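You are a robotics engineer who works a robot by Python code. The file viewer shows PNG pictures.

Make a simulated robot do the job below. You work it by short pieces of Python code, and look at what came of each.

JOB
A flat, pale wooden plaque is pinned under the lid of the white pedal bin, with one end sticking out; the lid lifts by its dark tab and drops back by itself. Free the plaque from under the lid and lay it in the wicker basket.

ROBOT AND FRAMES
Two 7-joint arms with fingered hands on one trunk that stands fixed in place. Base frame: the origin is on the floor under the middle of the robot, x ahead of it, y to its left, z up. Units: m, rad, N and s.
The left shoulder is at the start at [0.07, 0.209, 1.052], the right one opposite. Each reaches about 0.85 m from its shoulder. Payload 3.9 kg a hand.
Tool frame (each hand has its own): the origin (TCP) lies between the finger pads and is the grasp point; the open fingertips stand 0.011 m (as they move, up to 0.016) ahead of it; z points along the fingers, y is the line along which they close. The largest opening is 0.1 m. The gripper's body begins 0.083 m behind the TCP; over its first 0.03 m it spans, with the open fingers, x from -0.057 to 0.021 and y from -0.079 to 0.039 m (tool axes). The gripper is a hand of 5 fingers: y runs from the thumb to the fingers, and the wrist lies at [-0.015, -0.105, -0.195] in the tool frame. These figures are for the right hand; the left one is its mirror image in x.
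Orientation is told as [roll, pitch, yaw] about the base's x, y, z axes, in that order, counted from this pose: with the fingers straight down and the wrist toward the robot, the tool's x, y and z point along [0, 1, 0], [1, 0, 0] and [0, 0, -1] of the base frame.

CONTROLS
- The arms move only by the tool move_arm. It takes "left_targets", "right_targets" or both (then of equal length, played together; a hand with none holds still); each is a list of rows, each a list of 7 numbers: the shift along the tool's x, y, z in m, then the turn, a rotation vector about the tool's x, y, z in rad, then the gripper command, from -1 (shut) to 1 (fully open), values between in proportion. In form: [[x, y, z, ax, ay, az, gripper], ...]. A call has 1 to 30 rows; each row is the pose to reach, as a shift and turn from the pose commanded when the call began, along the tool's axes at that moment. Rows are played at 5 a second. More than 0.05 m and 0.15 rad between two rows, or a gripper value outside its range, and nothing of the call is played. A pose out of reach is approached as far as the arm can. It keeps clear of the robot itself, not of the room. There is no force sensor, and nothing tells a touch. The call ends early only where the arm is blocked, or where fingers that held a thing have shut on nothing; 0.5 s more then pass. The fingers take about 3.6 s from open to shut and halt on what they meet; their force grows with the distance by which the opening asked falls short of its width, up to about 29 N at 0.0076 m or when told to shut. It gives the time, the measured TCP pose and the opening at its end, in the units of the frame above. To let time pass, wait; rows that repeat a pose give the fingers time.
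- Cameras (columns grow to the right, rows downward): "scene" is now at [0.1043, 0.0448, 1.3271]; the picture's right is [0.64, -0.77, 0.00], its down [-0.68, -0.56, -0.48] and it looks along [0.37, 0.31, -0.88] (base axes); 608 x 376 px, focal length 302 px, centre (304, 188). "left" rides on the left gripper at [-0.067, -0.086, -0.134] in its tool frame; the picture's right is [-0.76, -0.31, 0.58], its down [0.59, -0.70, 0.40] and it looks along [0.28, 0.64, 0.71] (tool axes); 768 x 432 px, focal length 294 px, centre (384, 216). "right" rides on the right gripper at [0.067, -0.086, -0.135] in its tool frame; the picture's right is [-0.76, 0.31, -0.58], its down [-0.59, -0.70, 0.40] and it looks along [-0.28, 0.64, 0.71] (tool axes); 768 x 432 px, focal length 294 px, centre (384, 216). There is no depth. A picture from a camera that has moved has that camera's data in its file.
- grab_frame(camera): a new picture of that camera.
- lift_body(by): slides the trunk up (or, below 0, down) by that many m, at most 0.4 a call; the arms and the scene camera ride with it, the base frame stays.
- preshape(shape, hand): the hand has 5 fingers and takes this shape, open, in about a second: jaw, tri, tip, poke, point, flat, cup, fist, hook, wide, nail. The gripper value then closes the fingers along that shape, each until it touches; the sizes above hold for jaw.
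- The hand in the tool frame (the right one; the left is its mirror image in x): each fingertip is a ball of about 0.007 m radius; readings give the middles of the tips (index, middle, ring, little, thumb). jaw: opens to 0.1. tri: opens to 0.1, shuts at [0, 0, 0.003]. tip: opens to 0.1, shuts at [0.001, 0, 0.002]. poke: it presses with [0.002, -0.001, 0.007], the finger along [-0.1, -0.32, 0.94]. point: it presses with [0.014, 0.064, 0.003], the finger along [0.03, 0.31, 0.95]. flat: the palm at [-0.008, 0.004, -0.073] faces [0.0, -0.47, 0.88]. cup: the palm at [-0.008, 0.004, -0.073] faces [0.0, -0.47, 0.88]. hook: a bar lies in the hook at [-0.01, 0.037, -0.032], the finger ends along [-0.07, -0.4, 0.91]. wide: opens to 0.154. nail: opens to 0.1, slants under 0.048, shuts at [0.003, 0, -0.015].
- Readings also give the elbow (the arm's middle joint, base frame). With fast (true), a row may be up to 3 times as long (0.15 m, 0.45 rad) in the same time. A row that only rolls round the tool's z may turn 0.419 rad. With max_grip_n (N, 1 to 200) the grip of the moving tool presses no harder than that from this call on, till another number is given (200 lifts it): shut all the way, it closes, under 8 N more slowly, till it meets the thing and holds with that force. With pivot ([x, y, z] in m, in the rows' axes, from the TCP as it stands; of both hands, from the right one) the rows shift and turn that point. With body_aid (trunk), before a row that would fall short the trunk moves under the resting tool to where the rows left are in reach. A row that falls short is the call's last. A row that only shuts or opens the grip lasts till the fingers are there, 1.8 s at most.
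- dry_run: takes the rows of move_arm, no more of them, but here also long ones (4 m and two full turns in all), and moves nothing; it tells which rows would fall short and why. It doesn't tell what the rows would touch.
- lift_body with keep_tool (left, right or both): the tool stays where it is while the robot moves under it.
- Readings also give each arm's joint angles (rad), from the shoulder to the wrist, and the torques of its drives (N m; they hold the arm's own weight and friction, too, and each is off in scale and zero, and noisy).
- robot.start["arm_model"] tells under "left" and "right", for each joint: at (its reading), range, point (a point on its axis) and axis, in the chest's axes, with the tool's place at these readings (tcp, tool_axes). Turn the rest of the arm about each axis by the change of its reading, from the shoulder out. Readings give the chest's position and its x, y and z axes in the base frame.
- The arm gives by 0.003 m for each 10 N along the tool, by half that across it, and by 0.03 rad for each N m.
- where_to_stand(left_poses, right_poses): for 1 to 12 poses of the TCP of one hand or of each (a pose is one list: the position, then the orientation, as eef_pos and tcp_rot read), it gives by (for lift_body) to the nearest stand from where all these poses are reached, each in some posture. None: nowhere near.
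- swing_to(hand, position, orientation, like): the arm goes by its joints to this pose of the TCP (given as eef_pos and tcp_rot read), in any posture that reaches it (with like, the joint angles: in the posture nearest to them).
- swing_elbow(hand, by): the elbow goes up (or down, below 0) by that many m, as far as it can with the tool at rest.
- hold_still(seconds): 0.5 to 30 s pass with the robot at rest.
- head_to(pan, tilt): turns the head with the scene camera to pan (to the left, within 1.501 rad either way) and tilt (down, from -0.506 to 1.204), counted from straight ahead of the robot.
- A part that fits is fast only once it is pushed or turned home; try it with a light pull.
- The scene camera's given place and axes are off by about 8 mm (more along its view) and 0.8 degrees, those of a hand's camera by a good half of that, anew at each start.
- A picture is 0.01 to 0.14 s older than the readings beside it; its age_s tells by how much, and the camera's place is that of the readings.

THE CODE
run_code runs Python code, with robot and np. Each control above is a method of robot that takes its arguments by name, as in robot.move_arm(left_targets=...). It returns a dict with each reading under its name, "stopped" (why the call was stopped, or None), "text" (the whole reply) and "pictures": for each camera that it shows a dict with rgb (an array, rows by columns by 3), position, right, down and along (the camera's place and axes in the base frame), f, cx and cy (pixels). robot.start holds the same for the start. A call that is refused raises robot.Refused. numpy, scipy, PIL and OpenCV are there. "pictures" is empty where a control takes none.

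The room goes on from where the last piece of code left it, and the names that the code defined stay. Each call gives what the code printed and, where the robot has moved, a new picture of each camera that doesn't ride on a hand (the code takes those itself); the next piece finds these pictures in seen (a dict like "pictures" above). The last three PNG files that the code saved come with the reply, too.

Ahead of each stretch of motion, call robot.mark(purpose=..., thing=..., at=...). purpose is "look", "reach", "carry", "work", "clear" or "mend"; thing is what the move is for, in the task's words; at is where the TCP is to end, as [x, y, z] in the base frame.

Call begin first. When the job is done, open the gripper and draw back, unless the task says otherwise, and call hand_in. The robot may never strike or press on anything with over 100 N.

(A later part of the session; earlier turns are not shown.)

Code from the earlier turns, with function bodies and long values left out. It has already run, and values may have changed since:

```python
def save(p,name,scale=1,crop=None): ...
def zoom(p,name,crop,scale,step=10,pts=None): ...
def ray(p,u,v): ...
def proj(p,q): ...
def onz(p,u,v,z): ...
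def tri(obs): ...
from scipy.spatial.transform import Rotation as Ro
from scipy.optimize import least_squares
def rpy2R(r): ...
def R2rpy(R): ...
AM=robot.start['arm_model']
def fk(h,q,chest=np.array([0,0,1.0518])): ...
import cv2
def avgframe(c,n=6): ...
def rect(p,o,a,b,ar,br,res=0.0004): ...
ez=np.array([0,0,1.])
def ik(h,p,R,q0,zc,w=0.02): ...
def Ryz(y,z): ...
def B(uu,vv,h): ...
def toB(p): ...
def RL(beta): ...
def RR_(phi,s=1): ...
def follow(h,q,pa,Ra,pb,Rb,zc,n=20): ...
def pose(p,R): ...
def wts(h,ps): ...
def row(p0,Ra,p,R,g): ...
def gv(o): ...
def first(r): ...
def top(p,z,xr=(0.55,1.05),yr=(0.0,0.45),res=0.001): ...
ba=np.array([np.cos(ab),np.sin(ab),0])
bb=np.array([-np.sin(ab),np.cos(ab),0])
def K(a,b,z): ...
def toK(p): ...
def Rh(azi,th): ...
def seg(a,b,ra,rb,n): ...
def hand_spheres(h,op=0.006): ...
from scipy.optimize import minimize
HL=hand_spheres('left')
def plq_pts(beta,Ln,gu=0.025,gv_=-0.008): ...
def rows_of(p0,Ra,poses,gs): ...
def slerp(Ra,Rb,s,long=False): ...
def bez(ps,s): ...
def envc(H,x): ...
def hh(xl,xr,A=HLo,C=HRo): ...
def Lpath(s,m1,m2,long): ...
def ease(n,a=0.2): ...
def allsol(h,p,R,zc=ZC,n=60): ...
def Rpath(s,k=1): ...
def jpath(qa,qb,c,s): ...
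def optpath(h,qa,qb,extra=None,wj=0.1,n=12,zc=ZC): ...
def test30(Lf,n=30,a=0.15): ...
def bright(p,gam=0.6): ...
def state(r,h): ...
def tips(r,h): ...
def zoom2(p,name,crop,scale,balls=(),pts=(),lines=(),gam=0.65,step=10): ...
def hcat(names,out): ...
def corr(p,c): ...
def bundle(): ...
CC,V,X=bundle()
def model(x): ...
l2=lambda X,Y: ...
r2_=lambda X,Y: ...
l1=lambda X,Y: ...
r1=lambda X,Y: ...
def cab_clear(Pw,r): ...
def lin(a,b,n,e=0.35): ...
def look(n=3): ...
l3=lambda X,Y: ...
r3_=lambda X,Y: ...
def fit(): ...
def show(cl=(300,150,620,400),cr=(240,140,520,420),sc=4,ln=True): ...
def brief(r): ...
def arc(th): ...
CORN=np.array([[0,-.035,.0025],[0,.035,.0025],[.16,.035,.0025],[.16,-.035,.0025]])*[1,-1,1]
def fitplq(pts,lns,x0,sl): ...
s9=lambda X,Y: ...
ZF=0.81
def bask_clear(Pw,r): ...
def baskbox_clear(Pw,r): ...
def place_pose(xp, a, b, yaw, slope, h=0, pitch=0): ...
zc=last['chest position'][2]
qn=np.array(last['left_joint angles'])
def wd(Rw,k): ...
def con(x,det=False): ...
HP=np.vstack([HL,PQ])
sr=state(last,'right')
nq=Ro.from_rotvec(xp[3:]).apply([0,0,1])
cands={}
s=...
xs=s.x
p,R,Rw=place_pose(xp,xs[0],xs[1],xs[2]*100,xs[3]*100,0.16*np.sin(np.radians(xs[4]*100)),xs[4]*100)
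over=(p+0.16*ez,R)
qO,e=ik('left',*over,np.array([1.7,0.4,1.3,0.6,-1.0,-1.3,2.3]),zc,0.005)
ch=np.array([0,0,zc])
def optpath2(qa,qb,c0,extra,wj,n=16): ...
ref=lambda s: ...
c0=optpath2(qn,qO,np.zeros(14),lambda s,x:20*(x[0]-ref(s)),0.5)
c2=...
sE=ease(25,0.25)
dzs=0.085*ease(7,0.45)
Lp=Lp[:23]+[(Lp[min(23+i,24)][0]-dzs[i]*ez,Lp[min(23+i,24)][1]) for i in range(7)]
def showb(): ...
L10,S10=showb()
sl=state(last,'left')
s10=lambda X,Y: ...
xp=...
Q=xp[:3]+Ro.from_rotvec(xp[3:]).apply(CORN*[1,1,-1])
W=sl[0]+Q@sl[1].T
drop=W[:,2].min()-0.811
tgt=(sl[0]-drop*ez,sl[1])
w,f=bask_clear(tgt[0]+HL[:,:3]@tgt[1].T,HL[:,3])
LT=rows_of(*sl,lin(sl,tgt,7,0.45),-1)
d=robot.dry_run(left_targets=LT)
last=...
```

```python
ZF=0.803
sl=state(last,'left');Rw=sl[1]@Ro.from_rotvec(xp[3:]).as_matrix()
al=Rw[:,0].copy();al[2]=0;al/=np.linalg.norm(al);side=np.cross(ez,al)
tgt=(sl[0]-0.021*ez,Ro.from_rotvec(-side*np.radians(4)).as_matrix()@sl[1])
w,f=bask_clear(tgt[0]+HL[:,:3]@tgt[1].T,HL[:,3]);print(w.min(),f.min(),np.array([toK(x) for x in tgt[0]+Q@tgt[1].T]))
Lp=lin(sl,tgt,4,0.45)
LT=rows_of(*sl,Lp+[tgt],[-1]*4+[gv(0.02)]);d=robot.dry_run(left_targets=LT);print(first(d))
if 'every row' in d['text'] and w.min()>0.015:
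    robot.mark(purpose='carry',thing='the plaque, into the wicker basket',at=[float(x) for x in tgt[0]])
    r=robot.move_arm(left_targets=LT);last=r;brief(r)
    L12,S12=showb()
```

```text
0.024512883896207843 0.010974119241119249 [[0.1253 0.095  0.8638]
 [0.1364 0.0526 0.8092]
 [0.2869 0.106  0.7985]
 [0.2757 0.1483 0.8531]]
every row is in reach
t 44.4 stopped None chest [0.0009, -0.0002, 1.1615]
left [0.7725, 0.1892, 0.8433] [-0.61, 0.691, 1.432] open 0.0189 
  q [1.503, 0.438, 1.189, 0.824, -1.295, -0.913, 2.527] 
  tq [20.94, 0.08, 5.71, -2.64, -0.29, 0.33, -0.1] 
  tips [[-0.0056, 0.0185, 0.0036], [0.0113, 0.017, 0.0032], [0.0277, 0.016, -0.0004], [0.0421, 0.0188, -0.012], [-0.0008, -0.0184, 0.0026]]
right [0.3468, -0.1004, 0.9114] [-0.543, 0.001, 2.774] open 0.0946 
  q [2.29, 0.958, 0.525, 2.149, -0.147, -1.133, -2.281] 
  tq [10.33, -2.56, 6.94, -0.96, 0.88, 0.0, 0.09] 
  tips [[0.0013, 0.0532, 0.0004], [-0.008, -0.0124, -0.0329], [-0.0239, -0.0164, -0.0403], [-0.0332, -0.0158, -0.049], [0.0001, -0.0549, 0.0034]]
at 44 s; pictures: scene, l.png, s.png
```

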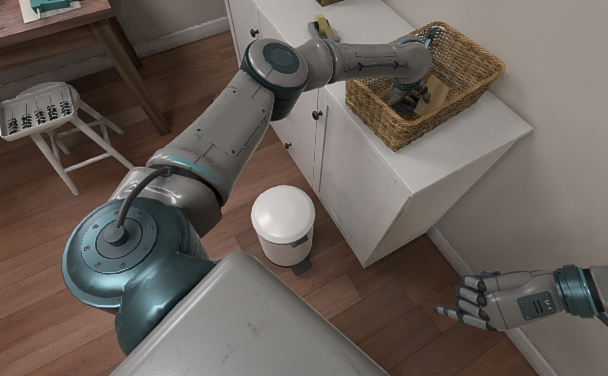

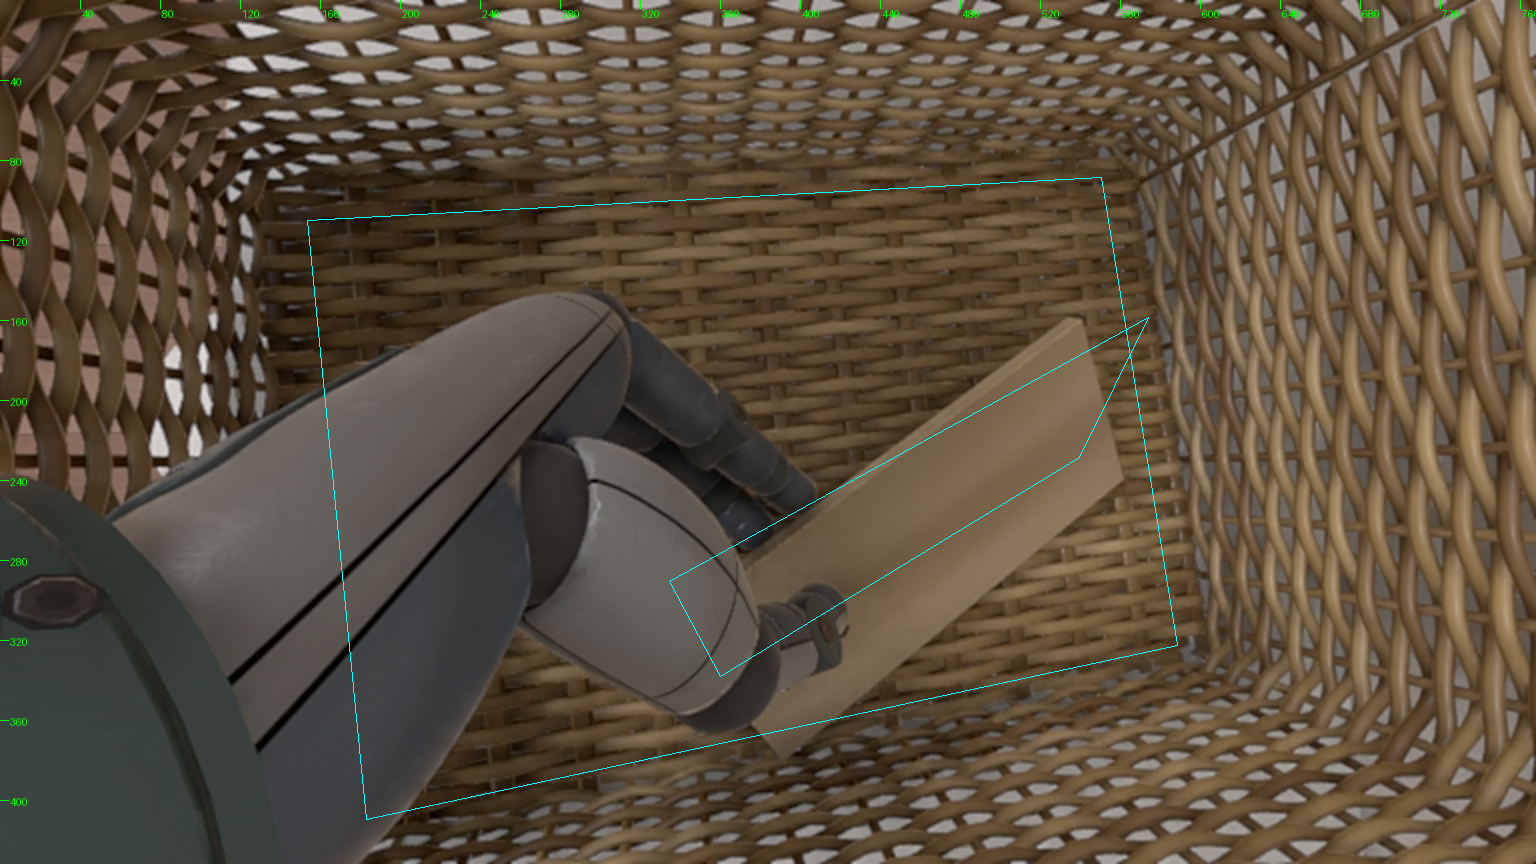

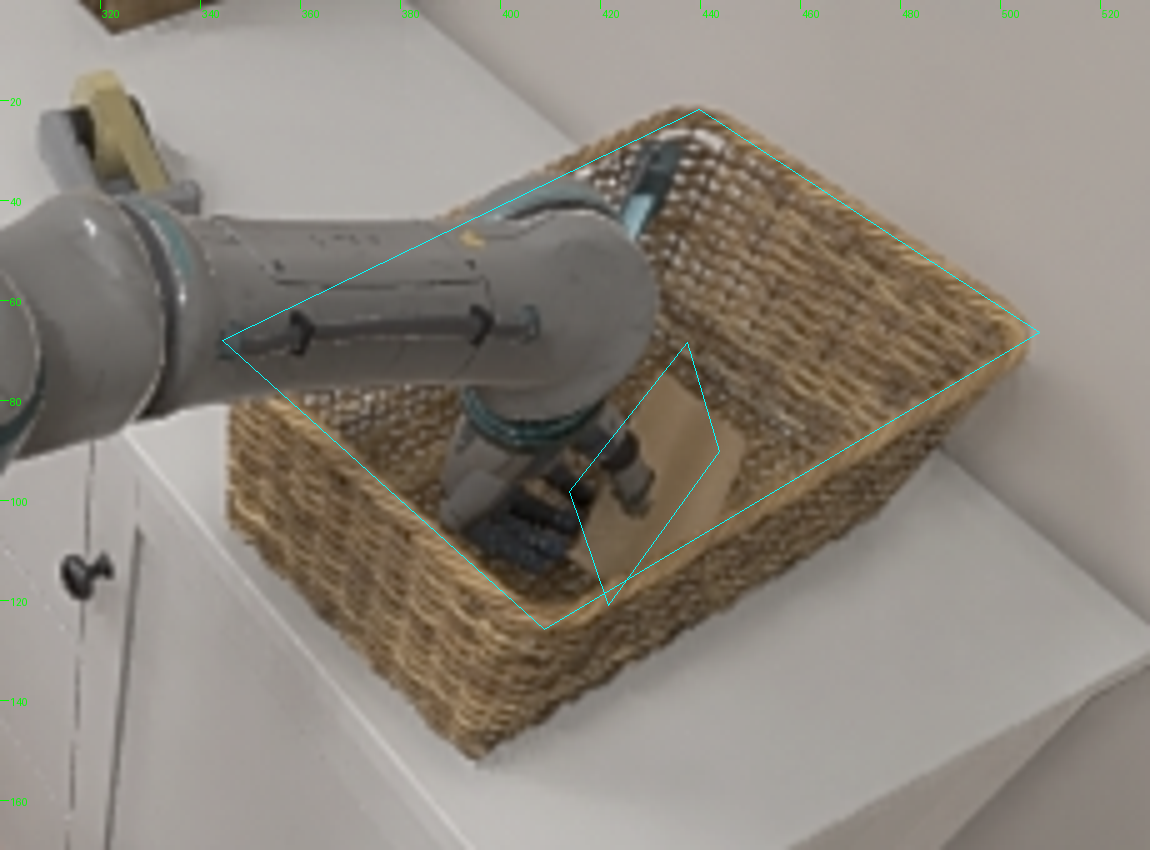

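```python
sl=state(last,'left')
ctrl=[sl[0],sl[0]+0.045*bb+0.0*ez,sl[0]+0.045*bb+0.005*ez,sl[0]+0.02*bb+0.01*ba+0.10*ez,sl[0]+0.02*bb+0.01*ba+0.19*ez,sl[0]+0.02*bb-0.05*ba+0.20*ez]
sE=ease(18,0.3)
Lp=[(bez(ctrl,s),sl[1]) for s in sE];ops=np.interp(sE,[0,0.3,0.6,1],[0.02,0.02,0.04,0.08])
for x,o in zip(Lp,ops):
    H=hand_spheres('left',o);w,f=bask_clear(x[0]+H[:,:3]@x[1].T,H[:,3]);print(toK(x[0]),round(o,3),round(w.min(),3),round(f.min(),3))
LT=rows_of(*sl,Lp,[gv(o) for o in ops]);d=robot.dry_run(left_targets=LT);print(first(d))
cl=min(bask_clear(x[0]+hand_spheres('left',o)[:,:3]@x[1].T,hand_spheres('left',o)[:,3])[0].min() for x,o in zip(Lp,ops))
if 'every row' in d['text'] and cl>0.015:
    robot.mark(purpose='clear',thing='the plaque, lying in the wicker basket',at=[float(x) for x in Lp[-1][0]])
    r=robot.move_arm(left_targets=LT);last=r;brief(r)
    L13=corr(avgframe('left',2),CC['left']);S13=corr(avgframe('scene',4),CC['scene'])
    save(bright(L13,.75),'l.png',1.6);zoom(bright(S13,.8),'s.png',(220,0,540,290),3.5,20)
```

```text
[0.1623 0.0932 0.8433] 0.02 0.025 0.008
[0.1624 0.0992 0.8435] 0.02 0.025 0.008
[0.1624 0.1064 0.8443] 0.02 0.025 0.009
[0.1626 0.1136 0.8467] 0.02 0.027 0.011
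[0.163  0.1194 0.8524] 0.02 0.028 0.017
[0.1637 0.1225 0.8619] 0.02 0.025 0.026
[0.1645 0.1234 0.8752] 0.024 0.026 0.038
[0.1652 0.1225 0.8921] 0.029 0.027 0.054
[0.1655 0.1206 0.9121] 0.033 0.033 0.072
[0.165  0.118  0.9342] 0.038 0.039 0.093
[0.1633 0.1154 0.9576] 0.044 0.047 0.114
[0.1599 0.1131 0.9809] 0.051 0.06 0.135
[0.154  0.1112 1.0026] 0.058 0.075 0.155
[0.145  0.1101 1.021 ] 0.065 0.084 0.171
[0.135  0.1096 1.0327] 0.071 0.084 0.181
[0.1253 0.1095 1.0392] 0.075 0.083 0.186
[0.1173 0.1095 1.0422] 0.078 0.081 0.188
[0.1123 0.1095 1.0433] 0.08 0.079 0.189
every row is in reach
t 48.4 stopped None chest [-0.0002, -0.0004, 1.1618]
left [0.7291, 0.2219, 1.0418] [-0.61, 0.691, 1.432] open 0.0804 
  q [1.887, 0.737, 1.255, 1.244, -1.164, -1.321, 2.709] 
  tq [18.9, -1.18, 7.6, -2.25, -0.31, 0.08, -0.04] 
  tips [[-0.0066, 0.0466, 0.0028], [0.011, 0.0469, 0.0037], [0.027, 0.047, 0.0005], [0.043, 0.0468, -0.017], [-0.0004, -0.0477, 0.003]]
right [0.3468, -0.1004, 0.9114] [-0.543, 0.001, 2.774] open 0.0946 
  q [2.292, 0.958, 0.525, 2.149, -0.145, -1.134, -2.279] 
  tq [10.67, -2.86, 6.91, -0.93, 0.85, 0.04, 0.1] 
  tips [[0.0013, 0.0532, 0.0004], [-0.008, -0.0124, -0.0329], [-0.0239, -0.0164, -0.0403], [-0.0332, -0.0158, -0.049], [0.0001, -0.0549, 0.0034]]
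at 48 s; pictures: scene, l.png, s.png
```

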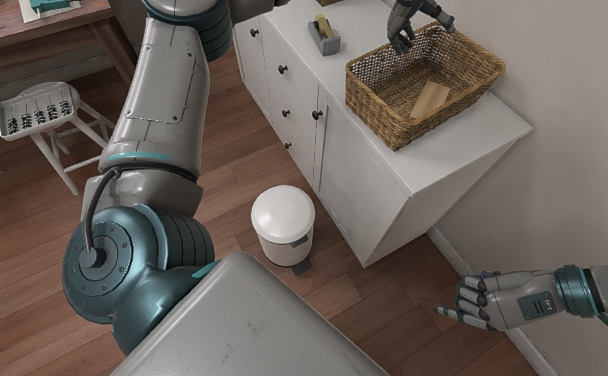

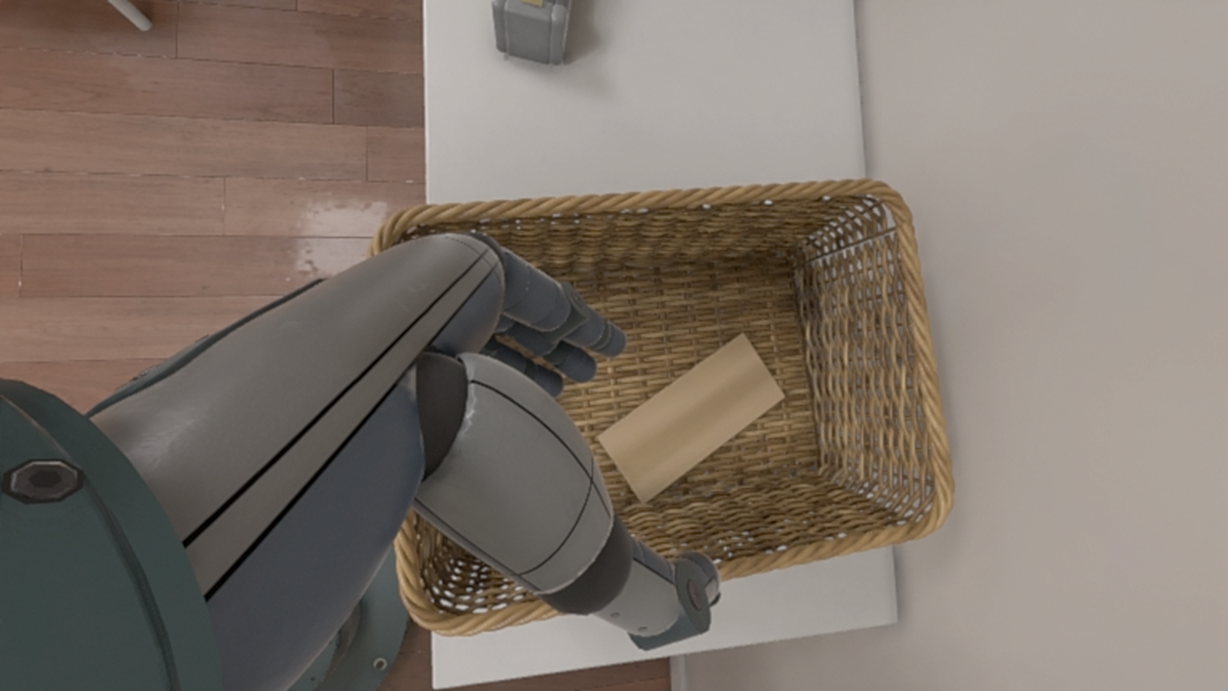

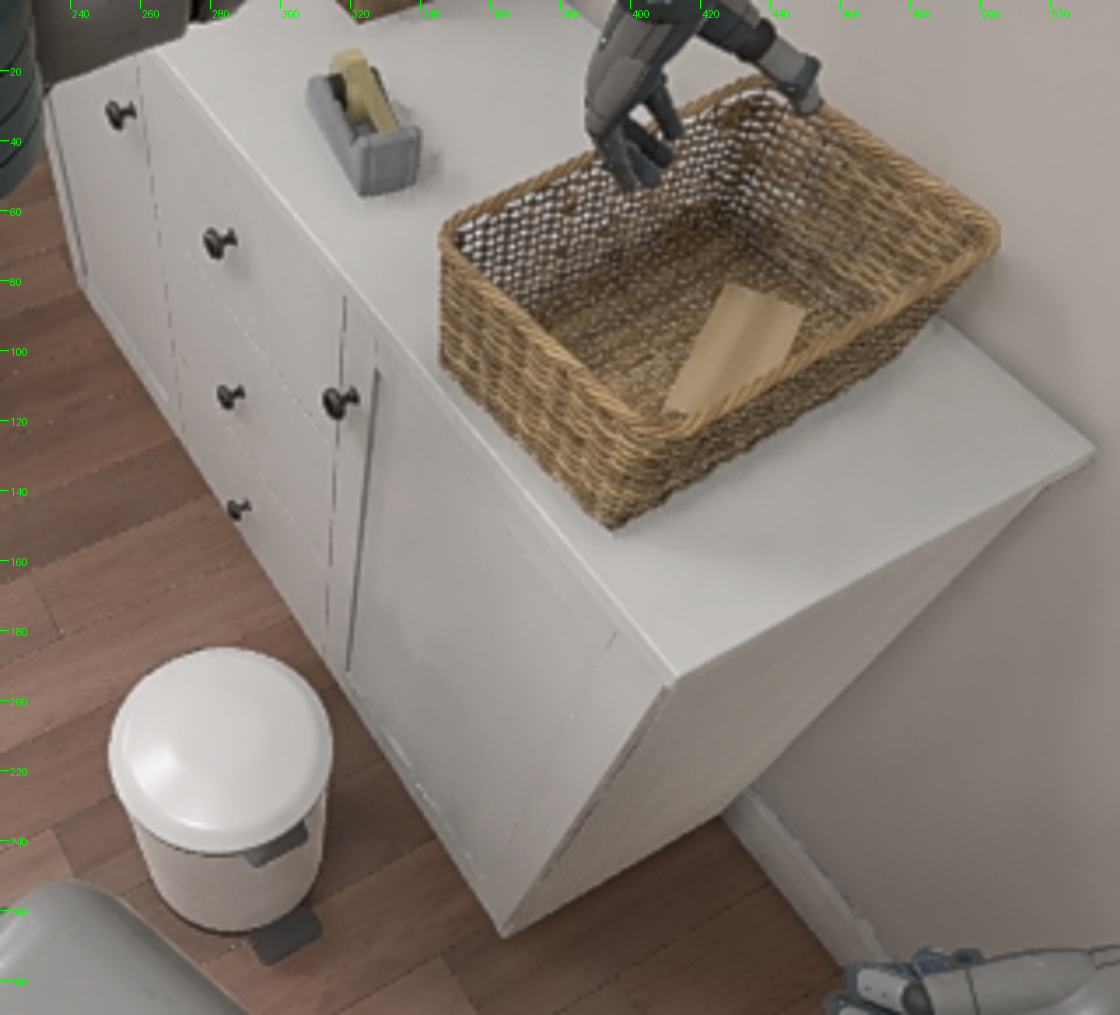

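Request:
hand_in()

```text
Handed in.
```

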